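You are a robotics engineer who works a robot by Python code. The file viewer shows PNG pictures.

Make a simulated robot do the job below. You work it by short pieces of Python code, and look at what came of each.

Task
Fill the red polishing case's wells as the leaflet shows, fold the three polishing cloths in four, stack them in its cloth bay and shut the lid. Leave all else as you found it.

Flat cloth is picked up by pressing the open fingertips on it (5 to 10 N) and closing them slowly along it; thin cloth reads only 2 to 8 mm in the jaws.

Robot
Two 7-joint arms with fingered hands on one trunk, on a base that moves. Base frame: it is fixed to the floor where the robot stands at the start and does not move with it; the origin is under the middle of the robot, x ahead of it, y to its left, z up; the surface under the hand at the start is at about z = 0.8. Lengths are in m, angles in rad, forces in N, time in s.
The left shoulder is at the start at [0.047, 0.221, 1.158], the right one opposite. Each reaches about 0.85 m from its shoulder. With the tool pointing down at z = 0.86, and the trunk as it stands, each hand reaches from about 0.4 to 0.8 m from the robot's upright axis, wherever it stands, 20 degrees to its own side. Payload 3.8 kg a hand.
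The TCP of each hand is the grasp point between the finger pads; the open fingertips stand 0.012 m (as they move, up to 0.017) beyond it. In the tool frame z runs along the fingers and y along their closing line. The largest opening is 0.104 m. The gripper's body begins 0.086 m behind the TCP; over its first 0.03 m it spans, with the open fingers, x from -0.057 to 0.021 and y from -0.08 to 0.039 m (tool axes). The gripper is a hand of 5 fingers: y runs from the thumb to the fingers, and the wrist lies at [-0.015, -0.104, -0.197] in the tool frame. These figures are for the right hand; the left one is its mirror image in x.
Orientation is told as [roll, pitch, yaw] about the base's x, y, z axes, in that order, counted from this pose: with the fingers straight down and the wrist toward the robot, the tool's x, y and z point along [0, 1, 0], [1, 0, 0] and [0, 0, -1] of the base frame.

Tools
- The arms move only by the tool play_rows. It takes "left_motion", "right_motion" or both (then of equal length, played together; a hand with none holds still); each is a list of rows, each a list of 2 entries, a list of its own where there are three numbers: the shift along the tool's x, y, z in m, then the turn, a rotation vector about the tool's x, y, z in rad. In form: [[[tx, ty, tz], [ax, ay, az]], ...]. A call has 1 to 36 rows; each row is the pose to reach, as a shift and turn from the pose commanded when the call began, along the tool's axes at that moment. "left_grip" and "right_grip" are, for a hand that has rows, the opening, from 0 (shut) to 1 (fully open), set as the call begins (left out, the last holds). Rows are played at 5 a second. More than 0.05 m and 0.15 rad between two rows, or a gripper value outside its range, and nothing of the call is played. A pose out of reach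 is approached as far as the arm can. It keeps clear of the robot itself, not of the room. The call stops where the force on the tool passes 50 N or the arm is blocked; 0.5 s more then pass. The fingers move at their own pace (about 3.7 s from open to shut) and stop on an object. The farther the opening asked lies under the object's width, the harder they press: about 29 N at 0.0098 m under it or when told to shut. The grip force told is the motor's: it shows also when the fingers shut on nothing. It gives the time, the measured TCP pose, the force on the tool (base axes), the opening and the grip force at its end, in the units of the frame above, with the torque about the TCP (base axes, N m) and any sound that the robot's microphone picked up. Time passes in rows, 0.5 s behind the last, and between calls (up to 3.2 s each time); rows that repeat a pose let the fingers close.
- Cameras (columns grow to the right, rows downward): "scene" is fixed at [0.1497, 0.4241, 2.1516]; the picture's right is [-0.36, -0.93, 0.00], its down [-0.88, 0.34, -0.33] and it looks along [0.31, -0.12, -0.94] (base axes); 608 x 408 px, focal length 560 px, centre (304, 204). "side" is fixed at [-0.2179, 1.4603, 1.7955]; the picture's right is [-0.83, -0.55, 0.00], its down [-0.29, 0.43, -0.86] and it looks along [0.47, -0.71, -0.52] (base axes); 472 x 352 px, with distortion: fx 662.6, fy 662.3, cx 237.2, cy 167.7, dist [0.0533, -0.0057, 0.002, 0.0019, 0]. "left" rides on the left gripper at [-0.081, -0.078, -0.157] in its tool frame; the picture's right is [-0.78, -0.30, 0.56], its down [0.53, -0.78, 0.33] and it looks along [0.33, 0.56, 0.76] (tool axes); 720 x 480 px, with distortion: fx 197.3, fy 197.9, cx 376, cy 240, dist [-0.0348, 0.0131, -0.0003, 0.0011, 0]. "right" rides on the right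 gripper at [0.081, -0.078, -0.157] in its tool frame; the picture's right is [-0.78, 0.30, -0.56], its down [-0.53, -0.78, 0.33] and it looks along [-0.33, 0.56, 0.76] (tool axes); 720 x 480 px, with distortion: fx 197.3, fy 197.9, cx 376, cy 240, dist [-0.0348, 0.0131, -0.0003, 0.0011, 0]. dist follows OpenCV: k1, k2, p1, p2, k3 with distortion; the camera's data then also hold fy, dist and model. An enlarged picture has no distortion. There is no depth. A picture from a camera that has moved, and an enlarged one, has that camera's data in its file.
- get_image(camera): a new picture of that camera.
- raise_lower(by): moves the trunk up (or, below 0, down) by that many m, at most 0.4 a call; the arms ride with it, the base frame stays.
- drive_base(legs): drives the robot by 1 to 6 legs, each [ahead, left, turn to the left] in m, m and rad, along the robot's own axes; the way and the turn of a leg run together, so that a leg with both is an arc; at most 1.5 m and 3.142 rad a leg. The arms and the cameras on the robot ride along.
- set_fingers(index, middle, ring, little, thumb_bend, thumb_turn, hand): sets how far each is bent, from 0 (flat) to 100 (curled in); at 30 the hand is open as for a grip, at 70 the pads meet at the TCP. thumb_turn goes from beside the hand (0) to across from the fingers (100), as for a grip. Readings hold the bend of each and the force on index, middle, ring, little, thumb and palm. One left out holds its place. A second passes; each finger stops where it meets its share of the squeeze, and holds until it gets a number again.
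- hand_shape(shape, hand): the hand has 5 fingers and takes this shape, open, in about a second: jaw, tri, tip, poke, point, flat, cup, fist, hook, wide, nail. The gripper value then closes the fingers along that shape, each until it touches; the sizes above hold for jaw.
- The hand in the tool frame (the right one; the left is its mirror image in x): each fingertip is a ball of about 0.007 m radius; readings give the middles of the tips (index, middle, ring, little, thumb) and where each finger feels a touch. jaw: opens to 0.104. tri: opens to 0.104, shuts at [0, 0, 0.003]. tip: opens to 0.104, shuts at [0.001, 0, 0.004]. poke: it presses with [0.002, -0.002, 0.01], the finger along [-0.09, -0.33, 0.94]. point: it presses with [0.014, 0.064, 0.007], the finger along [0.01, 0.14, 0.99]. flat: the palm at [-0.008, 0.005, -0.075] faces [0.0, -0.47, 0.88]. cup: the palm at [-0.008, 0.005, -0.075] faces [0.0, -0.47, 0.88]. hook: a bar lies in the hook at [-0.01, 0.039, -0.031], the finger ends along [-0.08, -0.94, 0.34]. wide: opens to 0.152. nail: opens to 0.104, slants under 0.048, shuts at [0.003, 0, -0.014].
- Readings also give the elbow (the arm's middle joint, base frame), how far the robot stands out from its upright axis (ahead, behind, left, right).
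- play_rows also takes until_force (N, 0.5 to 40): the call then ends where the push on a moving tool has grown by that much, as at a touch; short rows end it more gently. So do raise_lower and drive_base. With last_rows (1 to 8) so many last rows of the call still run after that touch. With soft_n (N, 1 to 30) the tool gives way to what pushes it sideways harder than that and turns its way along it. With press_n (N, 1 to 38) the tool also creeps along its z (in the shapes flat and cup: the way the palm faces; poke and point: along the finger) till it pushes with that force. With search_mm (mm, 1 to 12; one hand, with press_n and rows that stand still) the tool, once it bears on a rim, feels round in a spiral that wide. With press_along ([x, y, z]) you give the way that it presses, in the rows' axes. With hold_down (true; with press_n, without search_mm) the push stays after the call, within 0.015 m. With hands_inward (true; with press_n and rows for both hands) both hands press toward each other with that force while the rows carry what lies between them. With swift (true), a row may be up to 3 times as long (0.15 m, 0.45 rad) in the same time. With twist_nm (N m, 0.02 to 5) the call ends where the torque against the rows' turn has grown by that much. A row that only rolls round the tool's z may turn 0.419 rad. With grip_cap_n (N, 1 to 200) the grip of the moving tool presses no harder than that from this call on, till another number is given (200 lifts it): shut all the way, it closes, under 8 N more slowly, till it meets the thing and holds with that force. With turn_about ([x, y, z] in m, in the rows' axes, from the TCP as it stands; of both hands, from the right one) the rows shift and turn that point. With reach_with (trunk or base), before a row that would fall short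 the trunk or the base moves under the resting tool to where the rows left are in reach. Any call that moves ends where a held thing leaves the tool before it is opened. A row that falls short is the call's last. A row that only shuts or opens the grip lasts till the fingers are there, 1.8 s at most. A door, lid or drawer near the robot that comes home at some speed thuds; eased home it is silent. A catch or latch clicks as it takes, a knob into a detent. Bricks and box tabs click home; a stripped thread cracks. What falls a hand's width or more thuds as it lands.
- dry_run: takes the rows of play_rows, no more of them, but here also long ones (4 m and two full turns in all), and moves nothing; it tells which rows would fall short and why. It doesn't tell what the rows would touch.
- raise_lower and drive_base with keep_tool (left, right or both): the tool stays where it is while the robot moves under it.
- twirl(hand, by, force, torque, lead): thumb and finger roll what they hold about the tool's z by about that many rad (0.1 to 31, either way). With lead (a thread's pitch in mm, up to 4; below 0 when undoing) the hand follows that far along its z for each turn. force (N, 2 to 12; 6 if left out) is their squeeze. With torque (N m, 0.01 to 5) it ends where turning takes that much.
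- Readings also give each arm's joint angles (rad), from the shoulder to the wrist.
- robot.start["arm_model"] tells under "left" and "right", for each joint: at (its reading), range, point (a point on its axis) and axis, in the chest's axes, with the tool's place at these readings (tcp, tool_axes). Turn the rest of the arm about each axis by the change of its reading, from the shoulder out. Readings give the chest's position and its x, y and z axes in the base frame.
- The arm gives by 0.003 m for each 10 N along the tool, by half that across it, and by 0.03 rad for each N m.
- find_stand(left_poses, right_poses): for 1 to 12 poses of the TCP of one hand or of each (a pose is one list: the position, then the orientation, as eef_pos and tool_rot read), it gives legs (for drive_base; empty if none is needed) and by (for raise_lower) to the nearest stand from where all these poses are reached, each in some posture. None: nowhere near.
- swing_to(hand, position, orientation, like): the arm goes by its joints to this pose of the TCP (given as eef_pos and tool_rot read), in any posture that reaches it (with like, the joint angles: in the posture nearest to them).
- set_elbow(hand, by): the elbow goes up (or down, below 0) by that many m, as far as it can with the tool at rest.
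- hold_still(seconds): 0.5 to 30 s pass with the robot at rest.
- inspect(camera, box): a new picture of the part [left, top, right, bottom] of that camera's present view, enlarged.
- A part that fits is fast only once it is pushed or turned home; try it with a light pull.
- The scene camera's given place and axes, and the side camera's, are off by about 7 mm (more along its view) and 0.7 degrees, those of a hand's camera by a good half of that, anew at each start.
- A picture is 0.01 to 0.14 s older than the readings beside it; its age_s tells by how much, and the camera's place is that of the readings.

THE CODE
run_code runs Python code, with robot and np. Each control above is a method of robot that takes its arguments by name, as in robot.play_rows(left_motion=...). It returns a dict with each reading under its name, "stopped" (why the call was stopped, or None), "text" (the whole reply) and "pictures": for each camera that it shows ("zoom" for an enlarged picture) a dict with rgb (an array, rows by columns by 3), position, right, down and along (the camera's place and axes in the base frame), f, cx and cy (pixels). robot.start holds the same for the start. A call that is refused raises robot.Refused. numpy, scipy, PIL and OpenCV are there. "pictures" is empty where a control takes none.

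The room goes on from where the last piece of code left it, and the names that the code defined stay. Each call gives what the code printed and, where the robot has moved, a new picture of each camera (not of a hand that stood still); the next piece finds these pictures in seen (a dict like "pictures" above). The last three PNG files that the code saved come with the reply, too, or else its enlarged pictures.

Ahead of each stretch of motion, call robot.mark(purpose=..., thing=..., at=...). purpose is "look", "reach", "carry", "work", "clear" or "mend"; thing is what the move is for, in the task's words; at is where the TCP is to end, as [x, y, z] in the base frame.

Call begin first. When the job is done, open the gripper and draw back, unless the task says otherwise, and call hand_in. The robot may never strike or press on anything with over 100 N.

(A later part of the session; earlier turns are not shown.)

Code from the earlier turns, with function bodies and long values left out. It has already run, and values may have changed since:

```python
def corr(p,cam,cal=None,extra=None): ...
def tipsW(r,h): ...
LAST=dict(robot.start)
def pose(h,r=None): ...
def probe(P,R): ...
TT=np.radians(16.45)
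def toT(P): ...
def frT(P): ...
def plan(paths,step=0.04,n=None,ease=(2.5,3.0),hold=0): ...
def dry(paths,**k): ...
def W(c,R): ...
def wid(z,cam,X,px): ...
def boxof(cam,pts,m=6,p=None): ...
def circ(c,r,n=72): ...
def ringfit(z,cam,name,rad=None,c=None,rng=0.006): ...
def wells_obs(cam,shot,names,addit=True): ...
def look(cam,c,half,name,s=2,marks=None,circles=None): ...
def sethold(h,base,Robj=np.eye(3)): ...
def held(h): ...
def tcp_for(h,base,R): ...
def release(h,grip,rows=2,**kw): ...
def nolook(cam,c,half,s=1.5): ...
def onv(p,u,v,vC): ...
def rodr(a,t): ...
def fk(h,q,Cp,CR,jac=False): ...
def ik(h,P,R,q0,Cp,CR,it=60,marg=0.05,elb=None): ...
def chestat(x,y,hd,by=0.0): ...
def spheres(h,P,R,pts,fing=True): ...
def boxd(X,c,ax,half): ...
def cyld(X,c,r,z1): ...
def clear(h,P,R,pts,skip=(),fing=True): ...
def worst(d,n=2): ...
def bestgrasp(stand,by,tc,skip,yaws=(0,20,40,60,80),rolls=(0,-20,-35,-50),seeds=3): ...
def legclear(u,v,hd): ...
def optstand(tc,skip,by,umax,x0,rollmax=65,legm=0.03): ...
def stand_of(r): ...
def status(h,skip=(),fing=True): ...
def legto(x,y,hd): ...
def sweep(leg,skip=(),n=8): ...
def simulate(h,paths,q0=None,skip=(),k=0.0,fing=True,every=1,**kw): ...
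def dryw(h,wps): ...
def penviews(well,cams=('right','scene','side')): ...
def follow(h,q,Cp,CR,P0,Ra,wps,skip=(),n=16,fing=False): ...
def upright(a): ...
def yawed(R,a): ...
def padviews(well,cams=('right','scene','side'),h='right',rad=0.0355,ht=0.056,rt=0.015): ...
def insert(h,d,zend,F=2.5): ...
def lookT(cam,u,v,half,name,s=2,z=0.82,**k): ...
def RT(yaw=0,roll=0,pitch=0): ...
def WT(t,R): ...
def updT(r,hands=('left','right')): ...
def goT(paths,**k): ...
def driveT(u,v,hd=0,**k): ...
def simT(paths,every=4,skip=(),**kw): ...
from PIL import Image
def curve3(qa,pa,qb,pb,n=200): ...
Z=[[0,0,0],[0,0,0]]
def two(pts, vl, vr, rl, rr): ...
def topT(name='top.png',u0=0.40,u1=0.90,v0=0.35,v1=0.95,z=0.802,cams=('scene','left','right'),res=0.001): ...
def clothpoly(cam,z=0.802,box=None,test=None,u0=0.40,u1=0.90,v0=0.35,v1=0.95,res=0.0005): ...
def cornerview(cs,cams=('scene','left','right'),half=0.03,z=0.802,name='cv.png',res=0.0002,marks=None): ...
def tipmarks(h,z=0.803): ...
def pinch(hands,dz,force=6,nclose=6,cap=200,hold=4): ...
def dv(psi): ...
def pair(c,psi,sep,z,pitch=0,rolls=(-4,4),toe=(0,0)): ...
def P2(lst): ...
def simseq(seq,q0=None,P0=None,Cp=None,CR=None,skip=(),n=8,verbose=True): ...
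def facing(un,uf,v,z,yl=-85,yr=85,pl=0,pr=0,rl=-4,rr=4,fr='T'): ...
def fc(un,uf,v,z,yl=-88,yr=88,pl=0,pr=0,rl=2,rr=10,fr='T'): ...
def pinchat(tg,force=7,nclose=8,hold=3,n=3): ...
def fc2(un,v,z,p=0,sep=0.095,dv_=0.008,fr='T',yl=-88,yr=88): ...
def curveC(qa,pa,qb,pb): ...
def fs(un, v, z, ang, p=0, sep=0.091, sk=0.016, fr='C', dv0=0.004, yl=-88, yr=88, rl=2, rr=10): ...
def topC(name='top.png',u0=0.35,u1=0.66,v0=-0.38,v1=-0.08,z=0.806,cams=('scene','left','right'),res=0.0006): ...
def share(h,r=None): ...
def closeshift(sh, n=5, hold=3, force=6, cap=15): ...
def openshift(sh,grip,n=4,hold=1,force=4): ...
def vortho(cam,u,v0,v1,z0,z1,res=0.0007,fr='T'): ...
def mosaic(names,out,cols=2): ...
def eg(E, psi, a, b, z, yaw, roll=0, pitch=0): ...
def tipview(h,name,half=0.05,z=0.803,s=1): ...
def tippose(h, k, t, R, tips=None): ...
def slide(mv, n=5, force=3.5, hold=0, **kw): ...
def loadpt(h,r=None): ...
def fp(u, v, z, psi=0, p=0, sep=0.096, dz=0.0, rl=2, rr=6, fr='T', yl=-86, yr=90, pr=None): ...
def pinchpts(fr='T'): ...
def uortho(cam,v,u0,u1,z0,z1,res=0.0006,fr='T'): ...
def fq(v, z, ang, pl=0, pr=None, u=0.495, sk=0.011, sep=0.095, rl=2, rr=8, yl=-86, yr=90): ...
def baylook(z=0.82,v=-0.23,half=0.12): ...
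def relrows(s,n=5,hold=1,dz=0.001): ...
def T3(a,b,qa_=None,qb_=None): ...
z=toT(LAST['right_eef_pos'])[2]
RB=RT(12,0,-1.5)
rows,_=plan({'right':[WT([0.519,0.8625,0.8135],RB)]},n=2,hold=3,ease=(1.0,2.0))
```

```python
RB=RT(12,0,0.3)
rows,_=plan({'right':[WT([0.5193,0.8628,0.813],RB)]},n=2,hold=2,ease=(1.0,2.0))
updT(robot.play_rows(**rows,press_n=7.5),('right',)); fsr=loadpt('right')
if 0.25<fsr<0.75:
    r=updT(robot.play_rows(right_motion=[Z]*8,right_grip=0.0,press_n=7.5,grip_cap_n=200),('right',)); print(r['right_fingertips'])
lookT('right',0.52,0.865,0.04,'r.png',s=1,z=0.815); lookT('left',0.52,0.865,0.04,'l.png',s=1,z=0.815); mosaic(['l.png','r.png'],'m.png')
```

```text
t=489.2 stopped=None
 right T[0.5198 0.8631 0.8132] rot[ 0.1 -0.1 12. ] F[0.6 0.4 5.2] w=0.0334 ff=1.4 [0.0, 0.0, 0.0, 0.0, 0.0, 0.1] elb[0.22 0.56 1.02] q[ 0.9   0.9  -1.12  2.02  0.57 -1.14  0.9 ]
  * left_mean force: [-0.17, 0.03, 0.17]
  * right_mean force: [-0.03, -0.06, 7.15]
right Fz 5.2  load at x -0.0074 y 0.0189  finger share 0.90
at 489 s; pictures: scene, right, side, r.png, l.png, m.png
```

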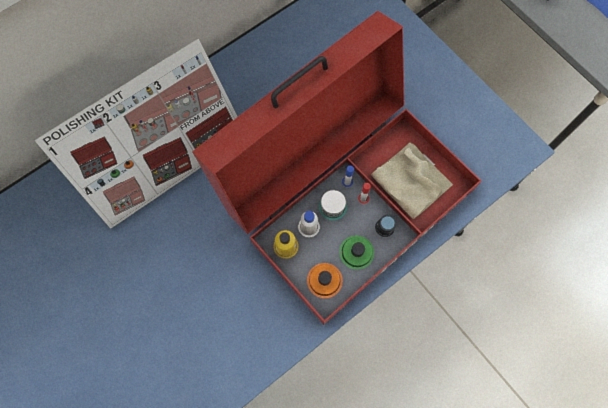

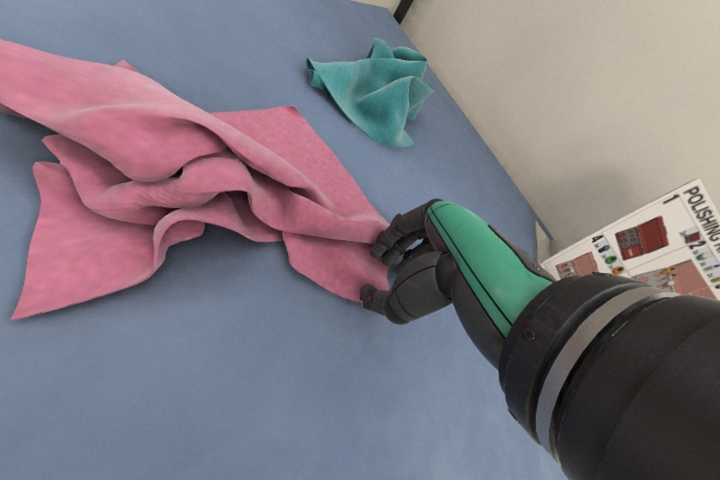

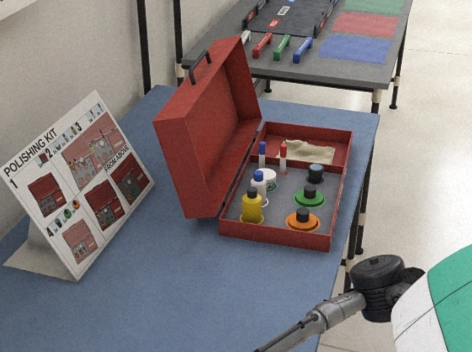

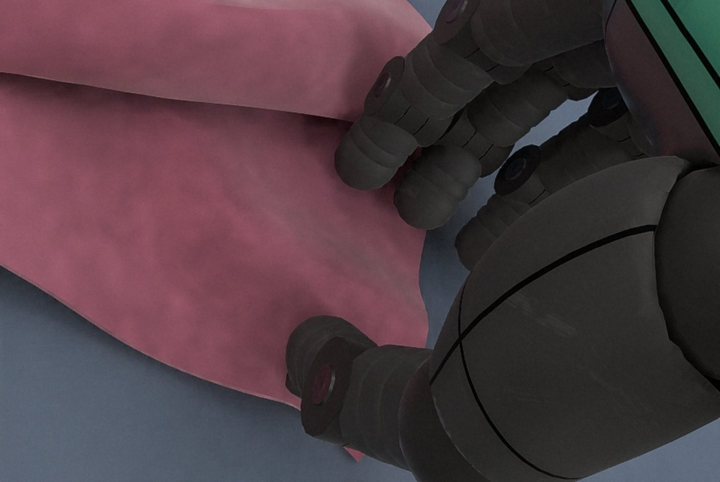

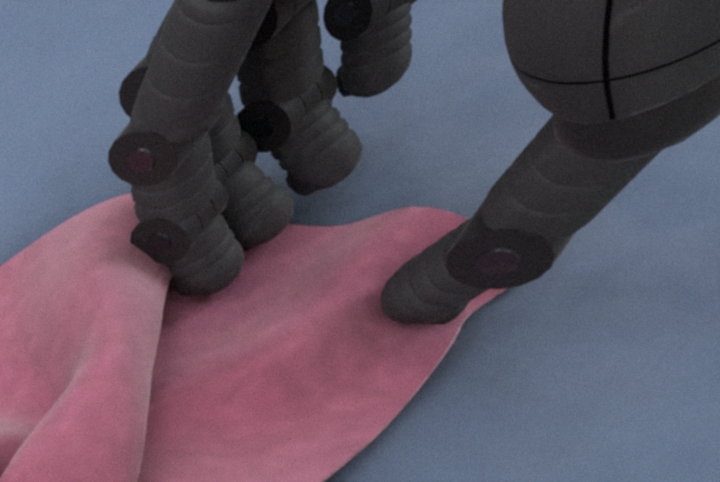

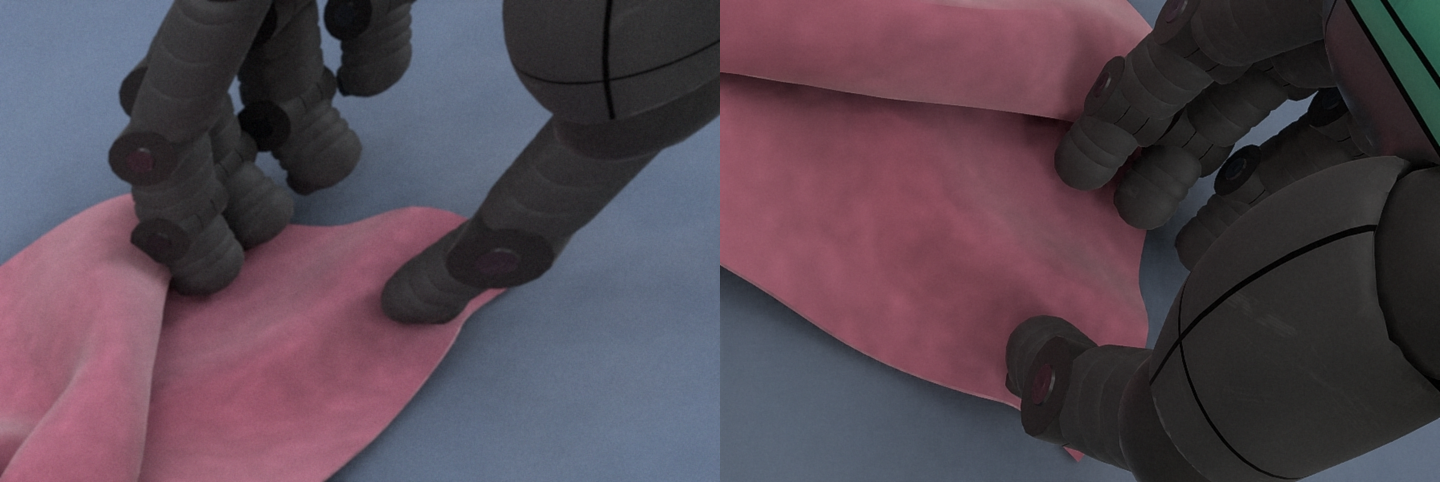

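```python
def closetilt(tilts,force=7.5,n=8,cap=200):
    # tilts: {hand:(pitch change at the start, at the end)} in degrees, about the tool's x
    kw={}
    for h,(a,b) in tilts.items():
        kw[h+'_motion']=[[[0,0,0],[float(np.radians(a+(b-a)*min(1,i/5))),0,0]] for i in range(n)]; kw[h+'_grip']=0.0
    r=updT(robot.play_rows(**kw,press_n=force,grip_cap_n=cap),tuple(tilts))
    for h in tilts:
        t=np.array(r[h+'_fingertips']); print(h,t.tolist(),'gap %.4f'%(min(t[0,1],t[1,1])-t[4,1]))
    return r
closetilt({'right':(-1.1,-2.0)})
lookT('right',0.52,0.865,0.04,'r.png',s=1,z=0.815); lookT('left',0.52,0.865,0.04,'l.png',s=1,z=0.815); mosaic(['l.png','r.png'],'m.png')
```

```text
t=491.3 stopped=None
 right T[0.5194 0.8629 0.8134] rot[ 0.3 -2.1 11.7] F[ 0.7 -1.6  8.8] w=0.0051 ff=29.6 [0.0, 0.0, 0.0, 0.0, 0.0, 0.1] elb[0.22 0.56 1.02] q[ 0.88  0.91 -1.12  2.04  0.52 -1.12  0.93]
  * left_mean force: [-0.19, 0.07, 0.16]
  * right_mean force: [-0.6, -0.27, 9.05]
right [[0.0071, 0.0126, 0.0037], [-0.0099, 0.0064, 0.003], [-0.0273, 0.0053, 0.0], [-0.0432, 0.0067, -0.0118], [0.003, 0.0008, -0.0019]] gap 0.0056
at 492 s; pictures: scene, right, side, r.png, l.png, m.png
```

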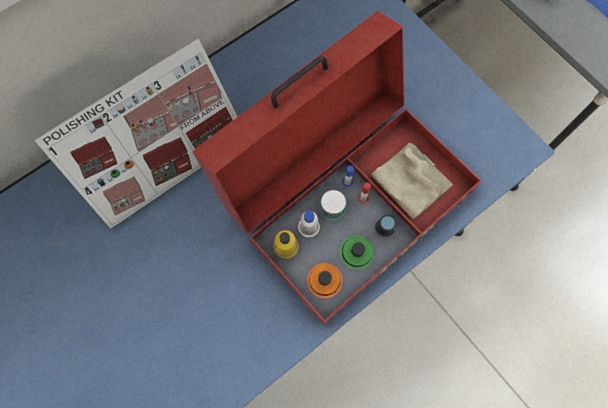

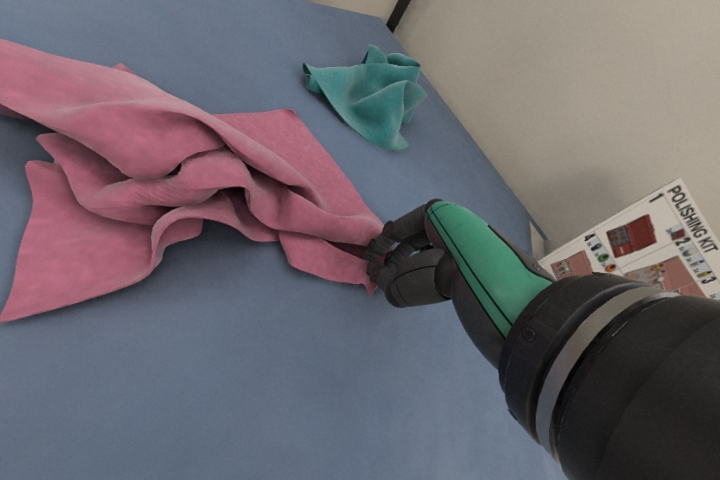

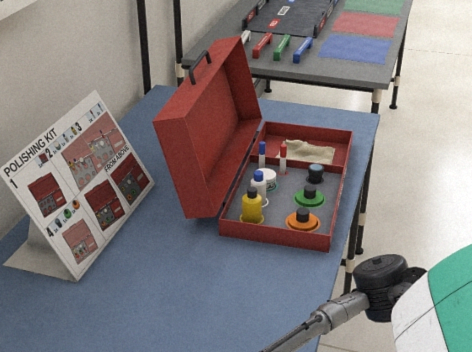

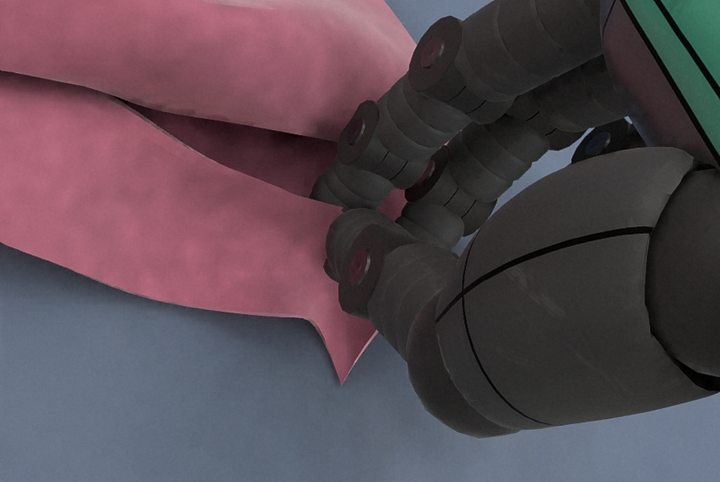

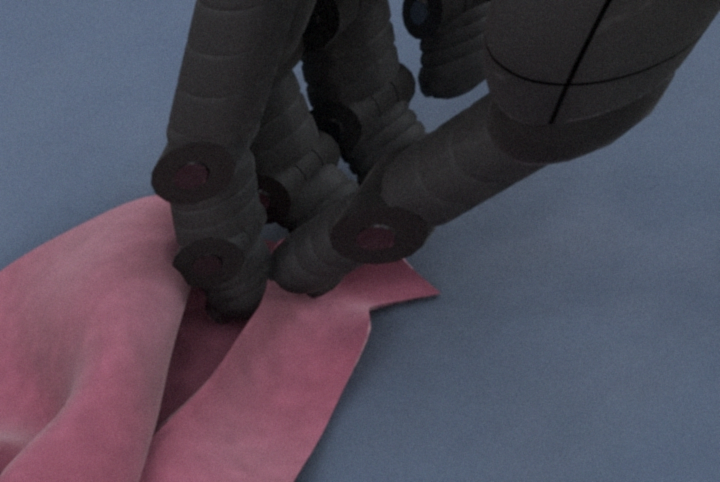

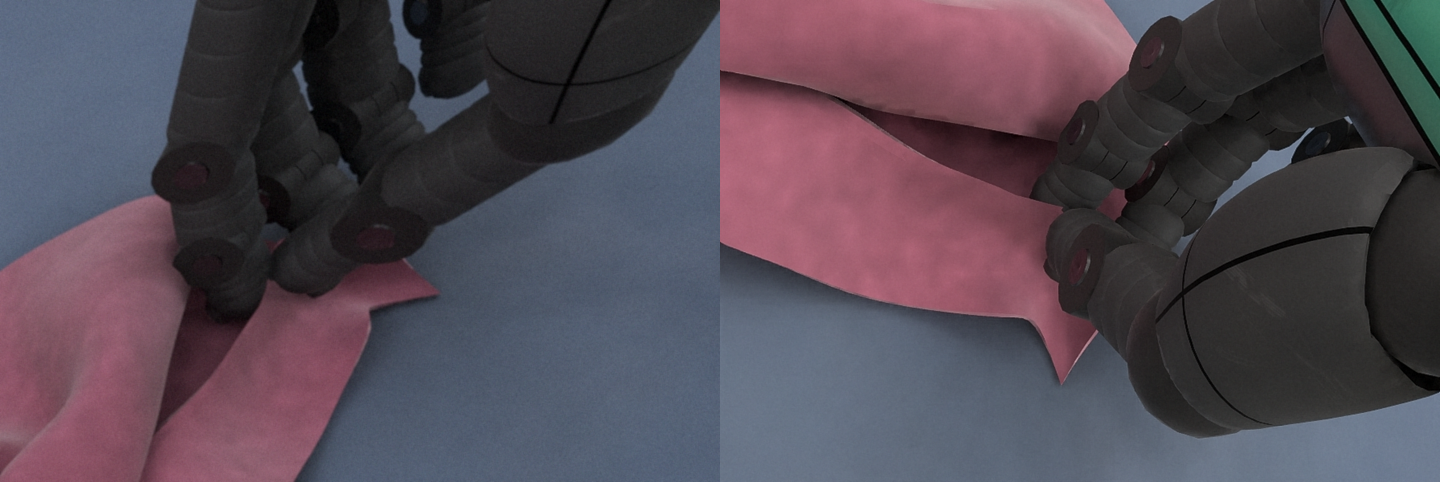

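```python
robot.mark(purpose='work',thing='pink polishing cloth, spread it',at=frT([0.53,0.71,0.88]).tolist())
Rp=[WT([0.515,0.855,0.85],RT(12,1,-2)),WT([0.515,0.79,0.885],RT(14,3,-2)),WT([0.53,0.715,0.885],RT(16,4,-2))]
simT({'right':Rp})
goT({'right':Rp},step=0.03,grip_cap_n=20)
topT('top.png',0.36,0.68,0.68,1.14,res=0.0006,cams=('left','right'),z=0.805)
```

```text
sim rows 8 err 0.000 room (0.07, 'right', 0, 'table', 'hand') hands (0.127, 1, 'cam', 'cam') {'right': array([ 0.92,  1.35, -0.96,  1.99,  1.16, -0.84,  0.43])}
t=494.3 stopped=None
 right T[0.5301 0.7148 0.8802] rot[ 3.9 -1.5 16. ] F[ 0.1  0.2 -0.1] w=0.0013 ff=19.8 [0.0, 0.0, 0.0, 0.1, 0.0, 0.0] elb[0.15 0.5  1.1 ] q[ 0.89  1.34 -0.93  1.99  1.16 -0.84  0.43]
at 494 s; pictures: scene, right, side, top.png
```

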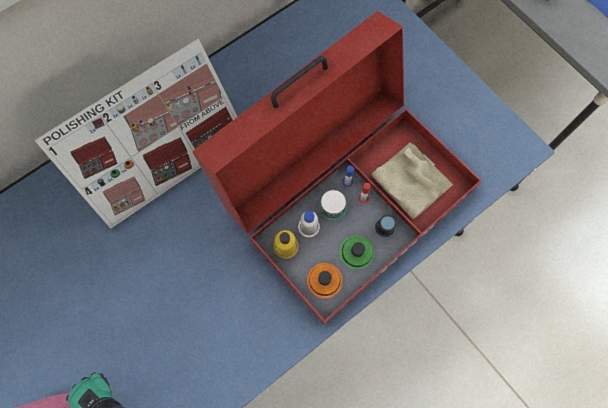

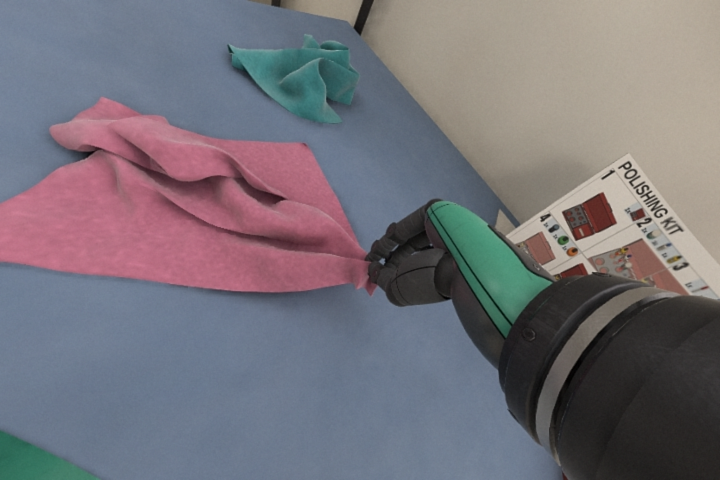

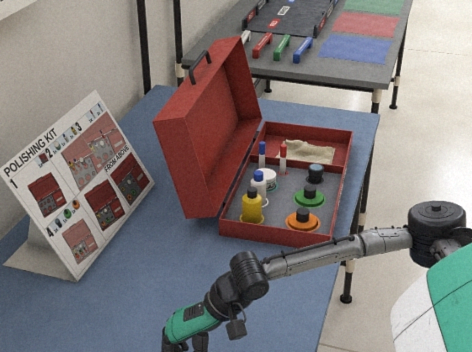

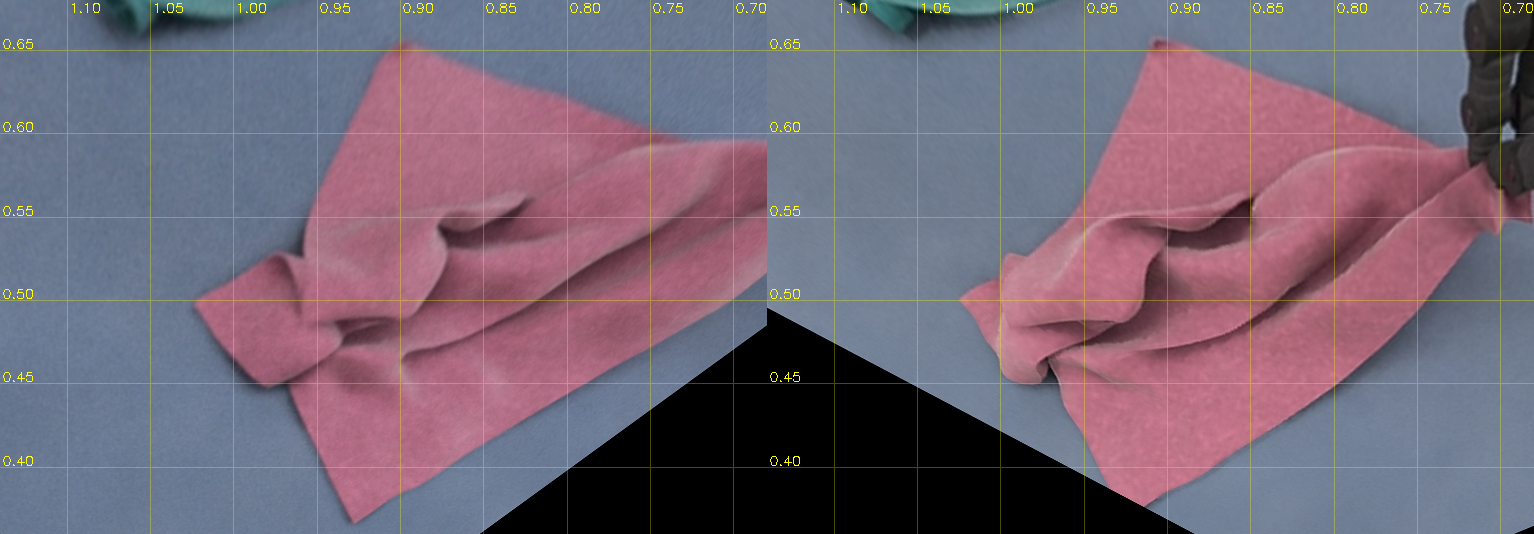

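```python
def hangfold(vc,u0,sep=0.26):
    # mirrored first fold: the free hem stays near, the fold ends up far
    F=[(u0,1.105,-10),(u0+0.02,1.076,-10),(u0+0.09,1.052,-10),(u0+0.185,1.035,-10),(u0+0.25,0.99,-10),(u0+0.273,0.925,-8),(u0+0.21,0.895,0),(u0+0.145,0.83,4)]
    return [pair((u,vc),0,sep,z,p) for u,z,p in F]
for bu,bv in ((0.02,0.72),(-0.01,0.74)):
    print('base',bu,bv)
    Cp,CR=chestat(bu,bv,0)
    q0={'left':[1.0,0.9,-1.1,2.2,0.6,-1.4,1.2],'right':[0.9,0.9,-1.0,2.0,0.6,-1.2,0.9]}
    A_=WT([0.406,0.924,0.815],RT(28,-2,-1)); B_=pose('right')
    seq=[('A',(A_,B_)),('up',pair((0.45,0.80),15,0.26,0.95,0))]+[('f%d'%i,p) for i,p in enumerate(hangfold(0.72,0.40))]+[('face',fp(0.56,0.60,0.815,rr=3))]
    simseq(seq,q0=q0,P0={'left':A_,'right':B_},Cp=Cp,CR=CR)
```

```text
base 0.02 0.72
A        err 0.087 (-0.008, 'left', 'table', 'hand') (0.117, 'upper', 'cam') [-0.06  1.33 -1.69  2.51 -0.86 -1.82  2.54] [ 0.9   0.27 -1.37  2.28  0.31 -1.65  1.07]
up       err 0.166 (0.001, 'left', 'table', 'hand') (0.095, 'upper', 'cam') [-1.15  1.93 -1.35  2.51 -1.64 -2.01  3.  ] [ 0.93  0.29 -1.21  2.51  0.48 -1.92  1.1 ]
f0       err 0.188 (0.124, 'right', 'table', 'elbow') (-0.001, 'cam', 'wrist') [-1.15 -0.18 -2.57  2.51 -2.86 -1.66  0.38] [ 2.04  0.33 -0.95  2.51  1.67 -2.01  1.9 ]
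f1       err 0.147 (0.234, 'right', 'lid', 'elbow') (-0.001, 'cam', 'wrist') [-1.15 -0.22 -2.57  2.51 -2.86 -1.66  0.34] [ 1.92  0.32 -1.07  2.51  1.48 -2.01  1.85]
f2       err 0.195 (0.192, 'right', 'by', 'elbow') (0.013, 'hand', 'cam') [-1.15 -0.4  -2.57  2.51 -2.78 -1.58  0.2 ] [ 1.52  0.42 -1.07  2.51  1.   -2.01  1.51]
f3       err 0.268 (0.155, 'right', 'by', 'elbow') (0.047, 'fing', 'cam') [-1.15 -0.4  -2.57  2.51 -2.79 -1.51  0.21] [ 1.26  0.52 -1.04  2.44  0.69 -1.81  1.23]
f4       err 0.238 (0.089, 'left', 'table', 'hand') (0.058, 'hand', 'cam') [-1.15 -0.4  -0.57  2.51 -1.95 -0.45  1.36] [ 1.21  0.51 -1.13  2.23  0.57 -1.6   1.15]
f5       err 0.234 (0.015, 'left', 'table', 'elbow') (0.062, 'cam', 'cam') [ 0.02  0.27  0.21  2.51  0.2  -1.69  0.33] [ 1.13  0.51 -1.21  2.11  0.48 -1.46  1.13]
f6       err 0.052 (0.006, 'left', 'table', 'elbow') (0.063, 'cam', 'cam') [-0.02  0.1   0.24  2.51  0.15 -1.82  0.19] [ 1.07  0.57 -1.24  2.23  0.55 -1.54  1.17]
f7       err 0.067 (0.008, 'left', 'table', 'elbow') (0.075, 'cam', 'cam') [-0.35 -0.2   0.26  2.51  0.05 -1.5  -0.03] [ 0.93  0.66 -1.36  2.33  0.41 -1.5   1.25]
face     err 0.064 (0.02, 'left', 'table', 'elbow') (0.008, 'fing', 'fing') [-0.11  0.02 -0.42  2.36  0.36 -1.63 -0.72] [ 1.24  0.54 -1.43  1.69  1.68 -1.08 -0.85]
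base -0.01 0.74
A        err 0.090 (-0.011, 'left', 'table', 'hand') (0.124, 'cam', 'cam') [-0.05  1.15 -1.49  2.51 -0.71 -1.91  2.32] [ 0.91  0.36 -1.3   2.27  0.38 -1.57  1.02]
up       err 0.190 (-0.005, 'left', 'table', 'hand') (0.13, 'upper', 'cam') [-0.79  1.9  -1.47  2.51 -1.58 -1.81  3.  ] [ 0.95  0.42 -1.14  2.51  0.57 -1.81  1.05]
f0       err 0.218 (0.119, 'right', 'table', 'elbow') (0.123, 'upper', 'cam') [-0.49  2.57 -2.57  2.51 -2.64 -2.01  3.  ] [ 1.89  0.49 -0.89  2.51  1.58 -2.01  1.67]
f1       err 0.229 (0.252, 'right', 'lid', 'elbow') (0.162, 'upper', 'cam') [-0.45  2.57 -2.57  2.51 -2.61 -2.01  3.  ] [ 1.74  0.48 -0.97  2.51  1.37 -2.01  1.6 ]
f2       err 0.275 (0.174, 'right', 'case', 'elbow') (0.165, 'upper', 'cam') [-0.32  2.57 -2.57  2.51 -2.58 -2.01  3.  ] [ 1.29  0.49 -0.9   2.51  0.89 -2.01  1.26]
f3       err 0.285 (0.075, 'left', 'table', 'hand') (0.17, 'cam', 'cam') [ 0.42  2.57 -0.59  2.51 -0.38  0.    3.  ] [ 1.11  0.52 -0.88  2.39  0.64 -1.79  1.05]
f4       err 0.123 (0.128, 'right', 'case', 'elbow') (0.135, 'cam', 'cam') [ 0.08  2.57 -0.45  2.51 -0.28 -0.38  3.  ] [ 1.08  0.5  -0.97  2.17  0.54 -1.59  0.97]
f5       err 0.085 (0.115, 'right', 'case', 'elbow') (0.057, 'cam', 'cam') [-0.21  2.51 -0.04  2.51  0.54 -0.73  2.35] [ 1.    0.5  -1.04  2.04  0.46 -1.43  0.95]
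f6       err 0.030 (0.104, 'right', 'case', 'elbow') (0.058, 'cam', 'cam') [-0.29  2.57 -0.03  2.51  0.65 -0.62  2.33] [ 0.93  0.57 -1.06  2.17  0.53 -1.53  0.99]
f7       err 0.048 (0.052, 'left', 'table', 'hand') (0.061, 'cam', 'cam') [-0.67  2.57  0.04  2.51  0.36 -0.8   2.6 ] [ 0.77  0.68 -1.15  2.29  0.42 -1.48  1.06]
face     err 0.043 (0.053, 'left', 'table', 'hand') (0.008, 'fing', 'fing') [-1.15  2.57  0.81  2.26  0.69 -0.45  0.97] [ 1.11  0.51 -1.23  1.59  1.61 -1.24 -0.95]
at 494 s; pictures: none, as the robot has not moved
```

```python
def chestT(u,v,hd=0):
    b=frT([u,v,0]); return chestat(b[0],b[1],TT+np.radians(hd))
for bu,bv,u0 in ((0.0,0.73,0.43),(-0.03,0.75,0.42)):
    print('base',bu,bv)
    Cp,CR=chestT(bu,bv)
    q0={'left':[1.0,0.9,-1.1,2.2,0.6,-1.4,1.2],'right':[0.9,0.9,-1.0,2.0,0.6,-1.2,0.9]}
    A_=WT([0.406,0.924,0.815],RT(28,-2,-1)); B_=pose('right')
    seq=[('A',(A_,B_)),('up',pair((0.46,0.80),15,0.26,0.95,0))]+[('f%d'%i,p) for i,p in enumerate(hangfold(0.72,u0))]+[('face',fp(u0+0.16,0.60,0.815,rr=3))]
    simseq(seq,q0=q0,P0={'left':A_,'right':B_},Cp=Cp,CR=CR)
```

```text
base 0.0 0.73
A        err 0.000 (0.064, 'left', 'table', 'hand') (0.049, 'cam', 'cam') [ 0.78  1.04 -1.17  2.32  0.31 -1.61  1.69] [ 1.04  0.53 -1.06  1.83  0.61 -1.31  0.84]
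up       err 0.000 (0.084, 'left', 'table', 'hand') (0.044, 'cam', 'cam') [ 1.02  1.16 -0.91  2.42  0.78 -1.58  1.37] [ 1.09  0.66 -0.95  2.05  0.77 -1.48  0.86]
f0       err 0.000 (0.189, 'right', 'case', 'elbow') (0.057, 'cam', 'cam') [ 1.38  0.85 -0.8   2.38  0.97 -1.82  1.2 ] [ 1.25  0.86 -0.65  2.39  0.95 -1.85  1.11]
f1       err 0.000 (0.215, 'right', 'case', 'elbow') (0.058, 'cam', 'cam') [ 1.32  0.87 -0.85  2.35  0.88 -1.74  1.18] [ 1.18  0.88 -0.7   2.37  0.86 -1.76  1.09]
f2       err 0.000 (0.206, 'right', 'case', 'elbow') (0.058, 'cam', 'cam') [ 1.3   0.81 -0.93  2.13  0.78 -1.58  1.07] [ 1.18  0.81 -0.78  2.14  0.75 -1.61  0.98]
f3       err 0.000 (0.205, 'right', 'case', 'elbow') (0.058, 'cam', 'cam') [ 1.35  0.66 -0.98  1.75  0.72 -1.41  0.91] [ 1.25  0.66 -0.85  1.76  0.69 -1.44  0.83]
f4       err 0.000 (0.205, 'right', 'table', 'elbow') (0.058, 'cam', 'cam') [ 1.34  0.53 -1.03  1.44  0.68 -1.22  0.81] [ 1.26  0.54 -0.9   1.45  0.64 -1.25  0.73]
f5       err 0.000 (0.173, 'left', 'table', 'hand') (0.058, 'cam', 'cam') [ 1.29  0.46 -1.07  1.25  0.66 -1.09  0.77] [ 1.22  0.47 -0.94  1.27  0.62 -1.11  0.69]
f6       err 0.000 (0.144, 'left', 'table', 'hand') (0.059, 'cam', 'cam') [ 1.22  0.56 -1.07  1.46  0.73 -1.23  0.82] [ 1.13  0.56 -0.94  1.47  0.69 -1.25  0.74]
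f7       err 0.000 (0.078, 'left', 'table', 'hand') (0.06, 'cam', 'cam') [ 1.07  0.66 -1.11  1.65  0.68 -1.22  0.93] [ 0.97  0.67 -0.97  1.66  0.65 -1.25  0.85]
face     err 0.013 (0.068, 'right', 'table', 'hand') (0.008, 'fing', 'fing') [ 1.25  0.06 -1.24  0.98  1.44 -1.03 -0.78] [ 1.45  0.05 -0.98  0.08  1.62 -1.42 -1.65]
base -0.03 0.75
A        err 0.000 (0.064, 'left', 'table', 'hand') (0.049, 'cam', 'cam') [ 0.84  0.92 -1.17  2.21  0.32 -1.63  1.64] [ 1.07  0.54 -1.05  1.73  0.66 -1.25  0.76]
up       err 0.000 (0.084, 'left', 'table', 'hand') (0.044, 'cam', 'cam') [ 1.05  1.01 -0.94  2.3   0.74 -1.63  1.34] [ 1.11  0.68 -0.94  1.95  0.81 -1.42  0.77]
f0       err 0.000 (0.208, 'right', 'table', 'elbow') (0.057, 'cam', 'cam') [ 1.39  0.75 -0.84  2.29  0.9  -1.84  1.18] [ 1.25  0.94 -0.65  2.34  0.97 -1.76  1.05]
f1       err 0.000 (0.245, 'right', 'case', 'elbow') (0.058, 'cam', 'cam') [ 1.33  0.77 -0.89  2.26  0.82 -1.75  1.16] [ 1.18  0.95 -0.7   2.31  0.89 -1.67  1.04]
f2       err 0.000 (0.232, 'right', 'case', 'elbow') (0.058, 'cam', 'cam') [ 1.32  0.71 -0.95  2.03  0.74 -1.59  1.05] [ 1.19  0.85 -0.78  2.07  0.79 -1.54  0.93]
f3       err 0.000 (0.227, 'right', 'table', 'elbow') (0.058, 'cam', 'cam') [ 1.37  0.56 -1.    1.64  0.69 -1.4   0.89] [ 1.27  0.67 -0.85  1.68  0.72 -1.38  0.77]
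f4       err 0.000 (0.217, 'right', 'table', 'elbow') (0.058, 'cam', 'cam') [ 1.37  0.43 -1.04  1.31  0.66 -1.2   0.79] [ 1.29  0.53 -0.9   1.35  0.68 -1.19  0.66]
f5       err 0.000 (0.173, 'left', 'table', 'hand') (0.058, 'cam', 'cam') [ 1.33  0.35 -1.07  1.1   0.65 -1.06  0.74] [ 1.26  0.45 -0.94  1.15  0.66 -1.06  0.61]
f6       err 0.000 (0.144, 'left', 'table', 'hand') (0.059, 'cam', 'cam') [ 1.25  0.46 -1.07  1.33  0.71 -1.21  0.79] [ 1.16  0.56 -0.94  1.37  0.73 -1.21  0.67]
f7       err 0.000 (0.078, 'left', 'table', 'hand') (0.06, 'cam', 'cam') [ 1.1   0.56 -1.11  1.54  0.67 -1.22  0.91] [ 1.    0.67 -0.97  1.58  0.7  -1.2   0.78]
face     err 0.033 (0.069, 'left', 'table', 'hand') (-0.011, 'hand', 'hand') [ 1.28 -0.09 -1.19  0.72  1.46 -1.04 -0.9 ] [ 1.46  0.06 -0.96  0.03  1.6  -1.43 -1.7 ]
at 494 s; pictures: none, as the robot has not moved
```

```python
robot.mark(purpose='reach',thing='pink polishing cloth, left corner',at=frT([0.406,0.924,0.815]).tolist())
driveT(0.0,0.762,keep_tool='right')
topT('top.png',0.33,0.68,0.68,1.06,res=0.0006,cams=('left','right'),z=0.802)
```

```text
t=499.7 stopped=None
 left T[0.4382 0.9045 0.9047] rot[-5.  -0.1 -7.7] F[-0.1 -0.1  0.2] w=0.0312 ff=0.1 [0.1, 0.1, 0.0, 0.0, 0.0, 0.1] elb[0.19 1.24 1.16] q[ 1.77  1.17 -1.84  2.35  0.85 -1.06  1.29]
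 right T[0.5297 0.7098 0.8801] rot[ 4.  -1.6 15.8] F[-0.3  0.2  0.1] w=0.0013 ff=20.1 [0.0, 0.0, 0.1, 0.0, 0.0, 0.1] elb[0.26 0.38 1.02] q[ 1.07  0.67 -1.1   1.92  0.67 -1.25  0.86]
base [0.0058 0.7589] -0.06340705925845792
at 500 s; pictures: scene, right, left, side, top.png
```

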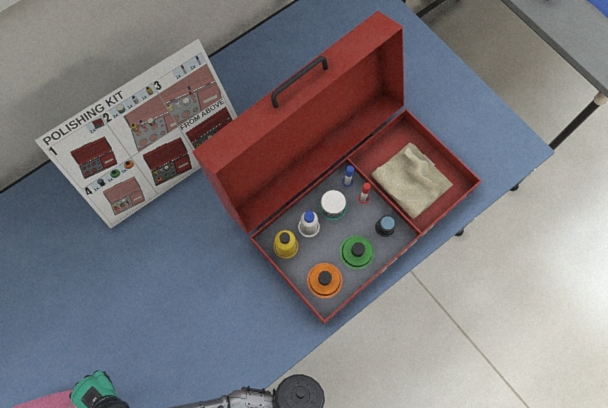

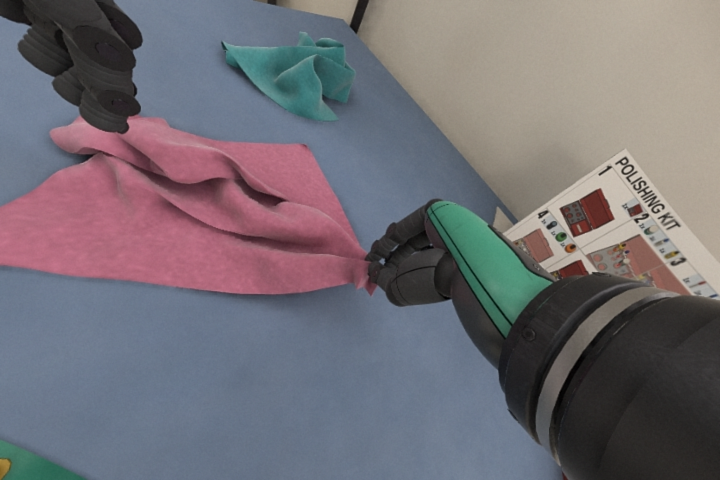

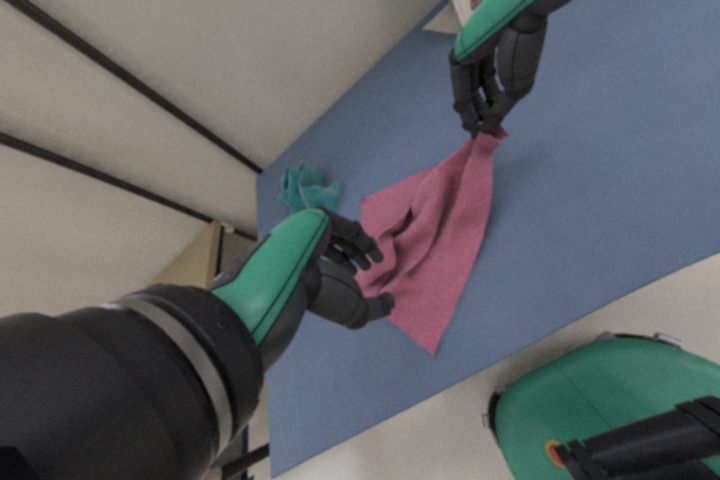

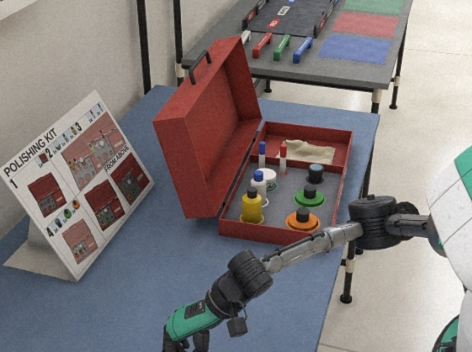

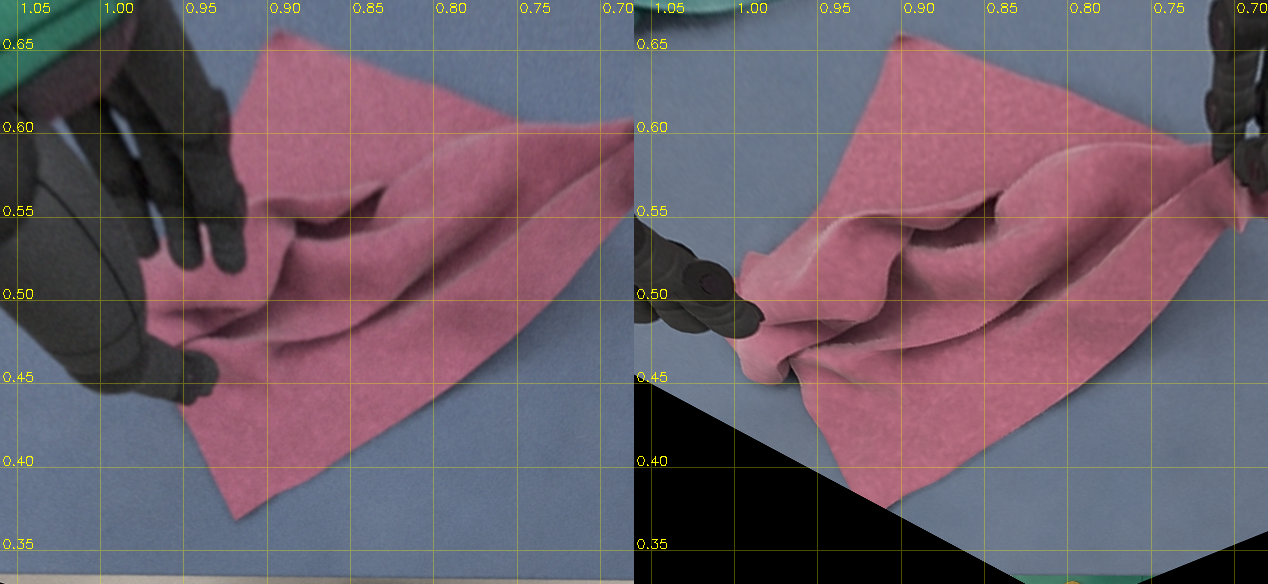

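```python
RA=RT(27,-1,-0.8)
Lp=[WT([0.415,0.912,0.85],RT(20,-2,-1)),WT([0.409,0.913,0.824],RA)]
simT({'left':Lp})
goT({'left':Lp},left_grip=0.36,hold=1)
print(np.round(toT(tipsW(LAST,'left')),4))
qa=corr(lookT('left',0.405,0.912,0.045,'l.png',s=1,z=0.81,marks=tipmarks('left',0.805)),'left')
```

```text
sim rows 8 err 0.000 room (0.074, 'left', 7, 'table', 'hand') hands (0.034, 5, 'cam', 'cam') {'left': array([ 1.56,  0.89, -1.92,  2.31,  0.57, -1.57,  2.05])}
t=501.8 stopped=None
 left T[0.4091 0.9132 0.824 ] rot[-1.1 -0.8 27. ] F[-0.1  0.   0.2] w=0.0363 ff=0.0 [0.1, 0.0, 0.0, 0.1, 0.0, 0.0] elb[0.25 1.19 1.12] q[ 1.54  0.9  -1.9   2.31  0.56 -1.57  2.04]
[[0.4356 0.9197 0.8197]
 [0.4273 0.9349 0.8209]
 [0.4198 0.9501 0.8237]
 [0.4145 0.9644 0.8356]
 [0.3858 0.9018 0.8212]]
at 502 s; pictures: scene, left, side, l.png
```

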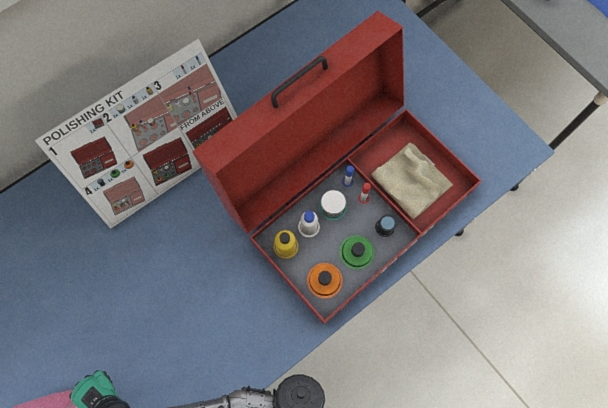

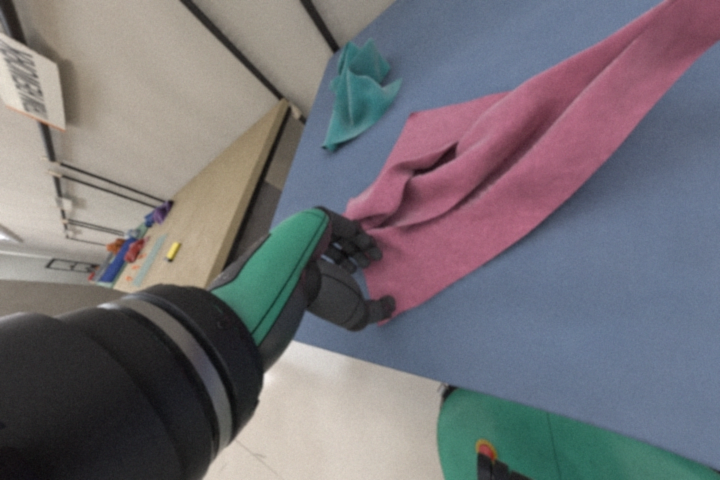

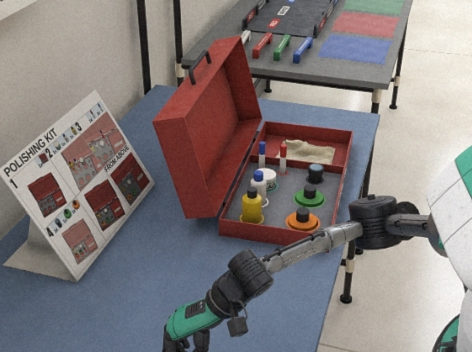

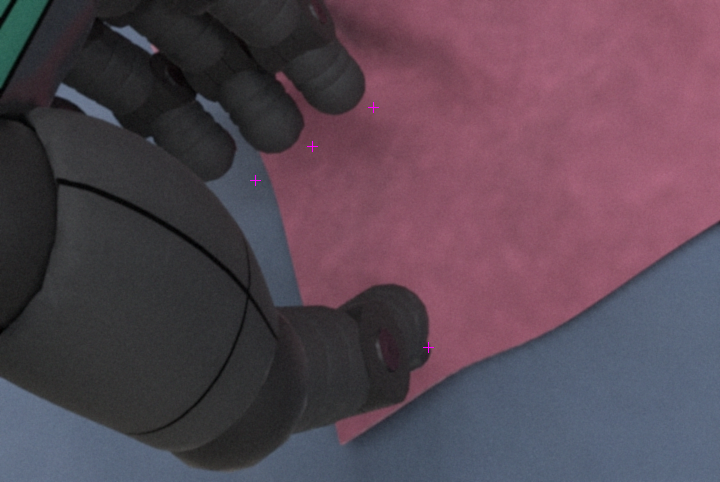

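```python
def presspinch(tg,force=7.5,n=2,hold=3,nclose=8):
    hands=tuple(tg)
    rows,_=plan({h:[tg[h]] for h in hands},n=n,hold=hold,ease=(1.0,2.0))
    updT(robot.play_rows(**rows,press_n=force),hands); tl={}
    for h in hands:
        s=float(np.clip(loadpt(h),0,1)); d=-(s-0.42)*2.2; tl[h]=(d,d-0.9)
    print(tl); return closetilt(tl,force,nclose)
presspinch({'left':WT([0.409,0.913,0.8155],RT(27,-1,-2.3))})
qa=corr(lookT('left',0.405,0.912,0.04,'l.png',s=1,z=0.815),'left')
```

```text
t=503.3 stopped=None
 left T[0.4091 0.9117 0.8161] rot[-1.1 -2.  27. ] F[-0.7  0.3  7.9] w=0.0374 ff=0.1 [0.0, 0.0, 0.1, 0.1, 0.0, 0.0] elb[0.25 1.19 1.11] q[ 1.52  0.88 -1.91  2.3   0.52 -1.58  2.06]
  * left_mean force: [-0.87, -0.23, 10.35]
  * right_mean force: [-0.31, 0.15, 0.0]
left Fz 7.9  load at x 0.0002 y -0.0301  finger share -0.08
{'left': (0.924, 0.02400000000000002)}
t=505.4 stopped=None
 left T[0.4092 0.9113 0.8159] rot[-1.1 -2.3 26.9] F[-0.8 -0.1  7.5] w=0.0000 ff=29.1 [0.1, 0.0, 0.0, 0.0, 0.0, 0.0] elb[0.25 1.19 1.11] q[ 1.51  0.88 -1.92  2.3   0.51 -1.59  2.06]
  * left_mean force: [-0.46, -0.57, 8.13]
  * right_mean force: [-0.28, 0.14, -0.04]
left [[-0.0052, 0.0023, 0.0054], [0.0103, 0.0029, 0.0042], [0.027, 0.0002, -0.0003], [0.0428, 0.0021, -0.0117], [0.0017, -0.0106, 0.0033]] gap 0.0129
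at 506 s; pictures: scene, left, side, l.png
```

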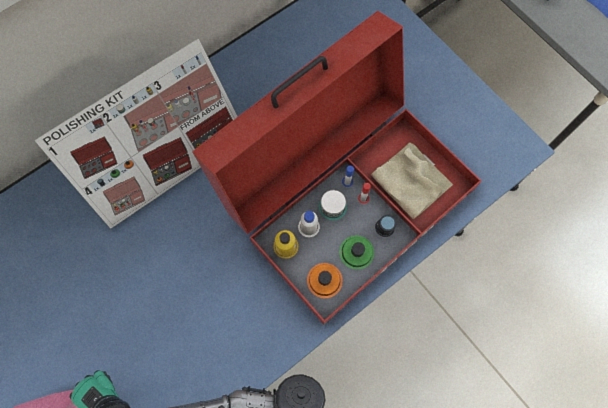

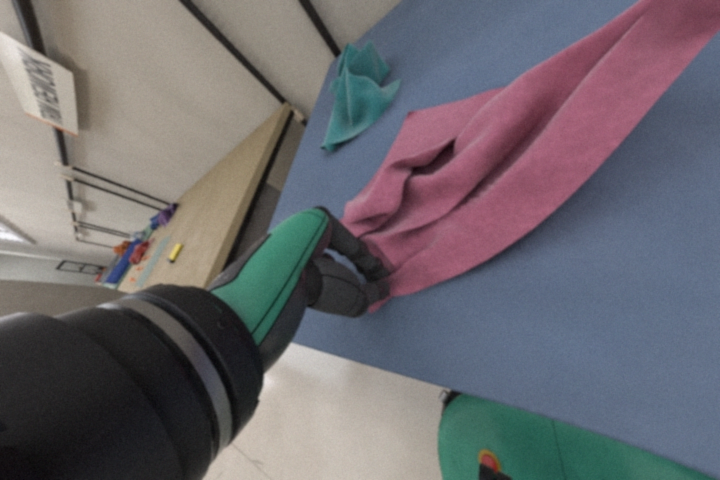

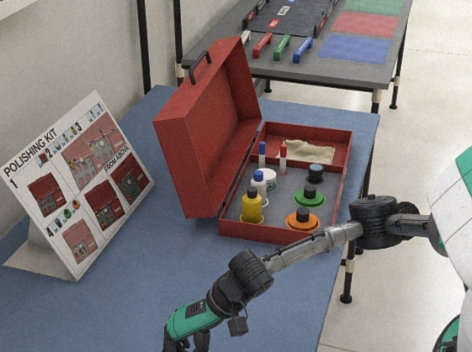

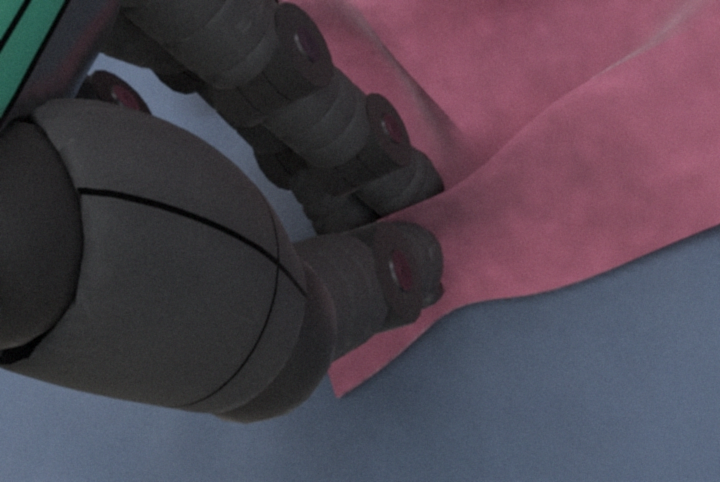

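```python
robot.mark(purpose='work',thing='pink polishing cloth, first fold',at=frT([0.44,0.85,1.12]).tolist())
path=[(WT([0.412,0.909,0.86],RT(25,-2,-2)),WT([0.525,0.70,0.895],RT(16,4,-2))),pair((0.47,0.77),15,0.25,0.98,-4),pair((0.455,0.735),4,0.252,1.07,-8),pair((0.445,0.725),0,0.252,1.125,-10)]
simT(P2(path)); print(dry(P2(path),step=0.035))
goT(P2(path),step=0.035,hold=3,grip_cap_n=20)
Image.fromarray(np.concatenate([vortho(c,0.445,0.52,0.93,0.78,1.17,0.0008) for c in ('left','right','side')],1)).save('v.png')
```

```text
sim rows 11 err 0.000 room (0.073, 'left', 0, 'table', 'hand') hands (0.044, 1, 'cam', 'cam') {'left': array([ 2.04,  0.91, -1.41,  2.29,  1.22, -1.55,  1.4 ]), 'right': array([ 1.39,  0.98, -0.71,  2.34,  1.08, -1.76,  1.1 ])}
every row is in reach (12 rows)
t=508.7 stopped=None
 left T[0.4452 0.8506 1.1215] rot[ -3.9 -10.1   1.1] F[-0.3  0.1  0.1] w=0.0000 ff=19.8 [0.0, 0.0, 0.0, 0.0, 0.0, 0.0] elb[0.24 1.19 1.23] q[ 2.02  0.9  -1.39  2.3   1.2  -1.57  1.41]
 right T[0.4454 0.6001 1.1253] rot[ 4.2 -9.9 -0.4] F[-0.5  0.2  0. ] w=0.0013 ff=20.0 [0.1, 0.0, 0.1, 0.0, 0.0, 0.0] elb[0.23 0.31 1.12] q[ 1.38  0.98 -0.7   2.34  1.08 -1.76  1.09]
  * left_mean force: [-0.28, 0.0, 0.07]
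  * right_mean force: [-0.5, 0.14, 0.07]
at 509 s; pictures: scene, right, left, side, v.png
```

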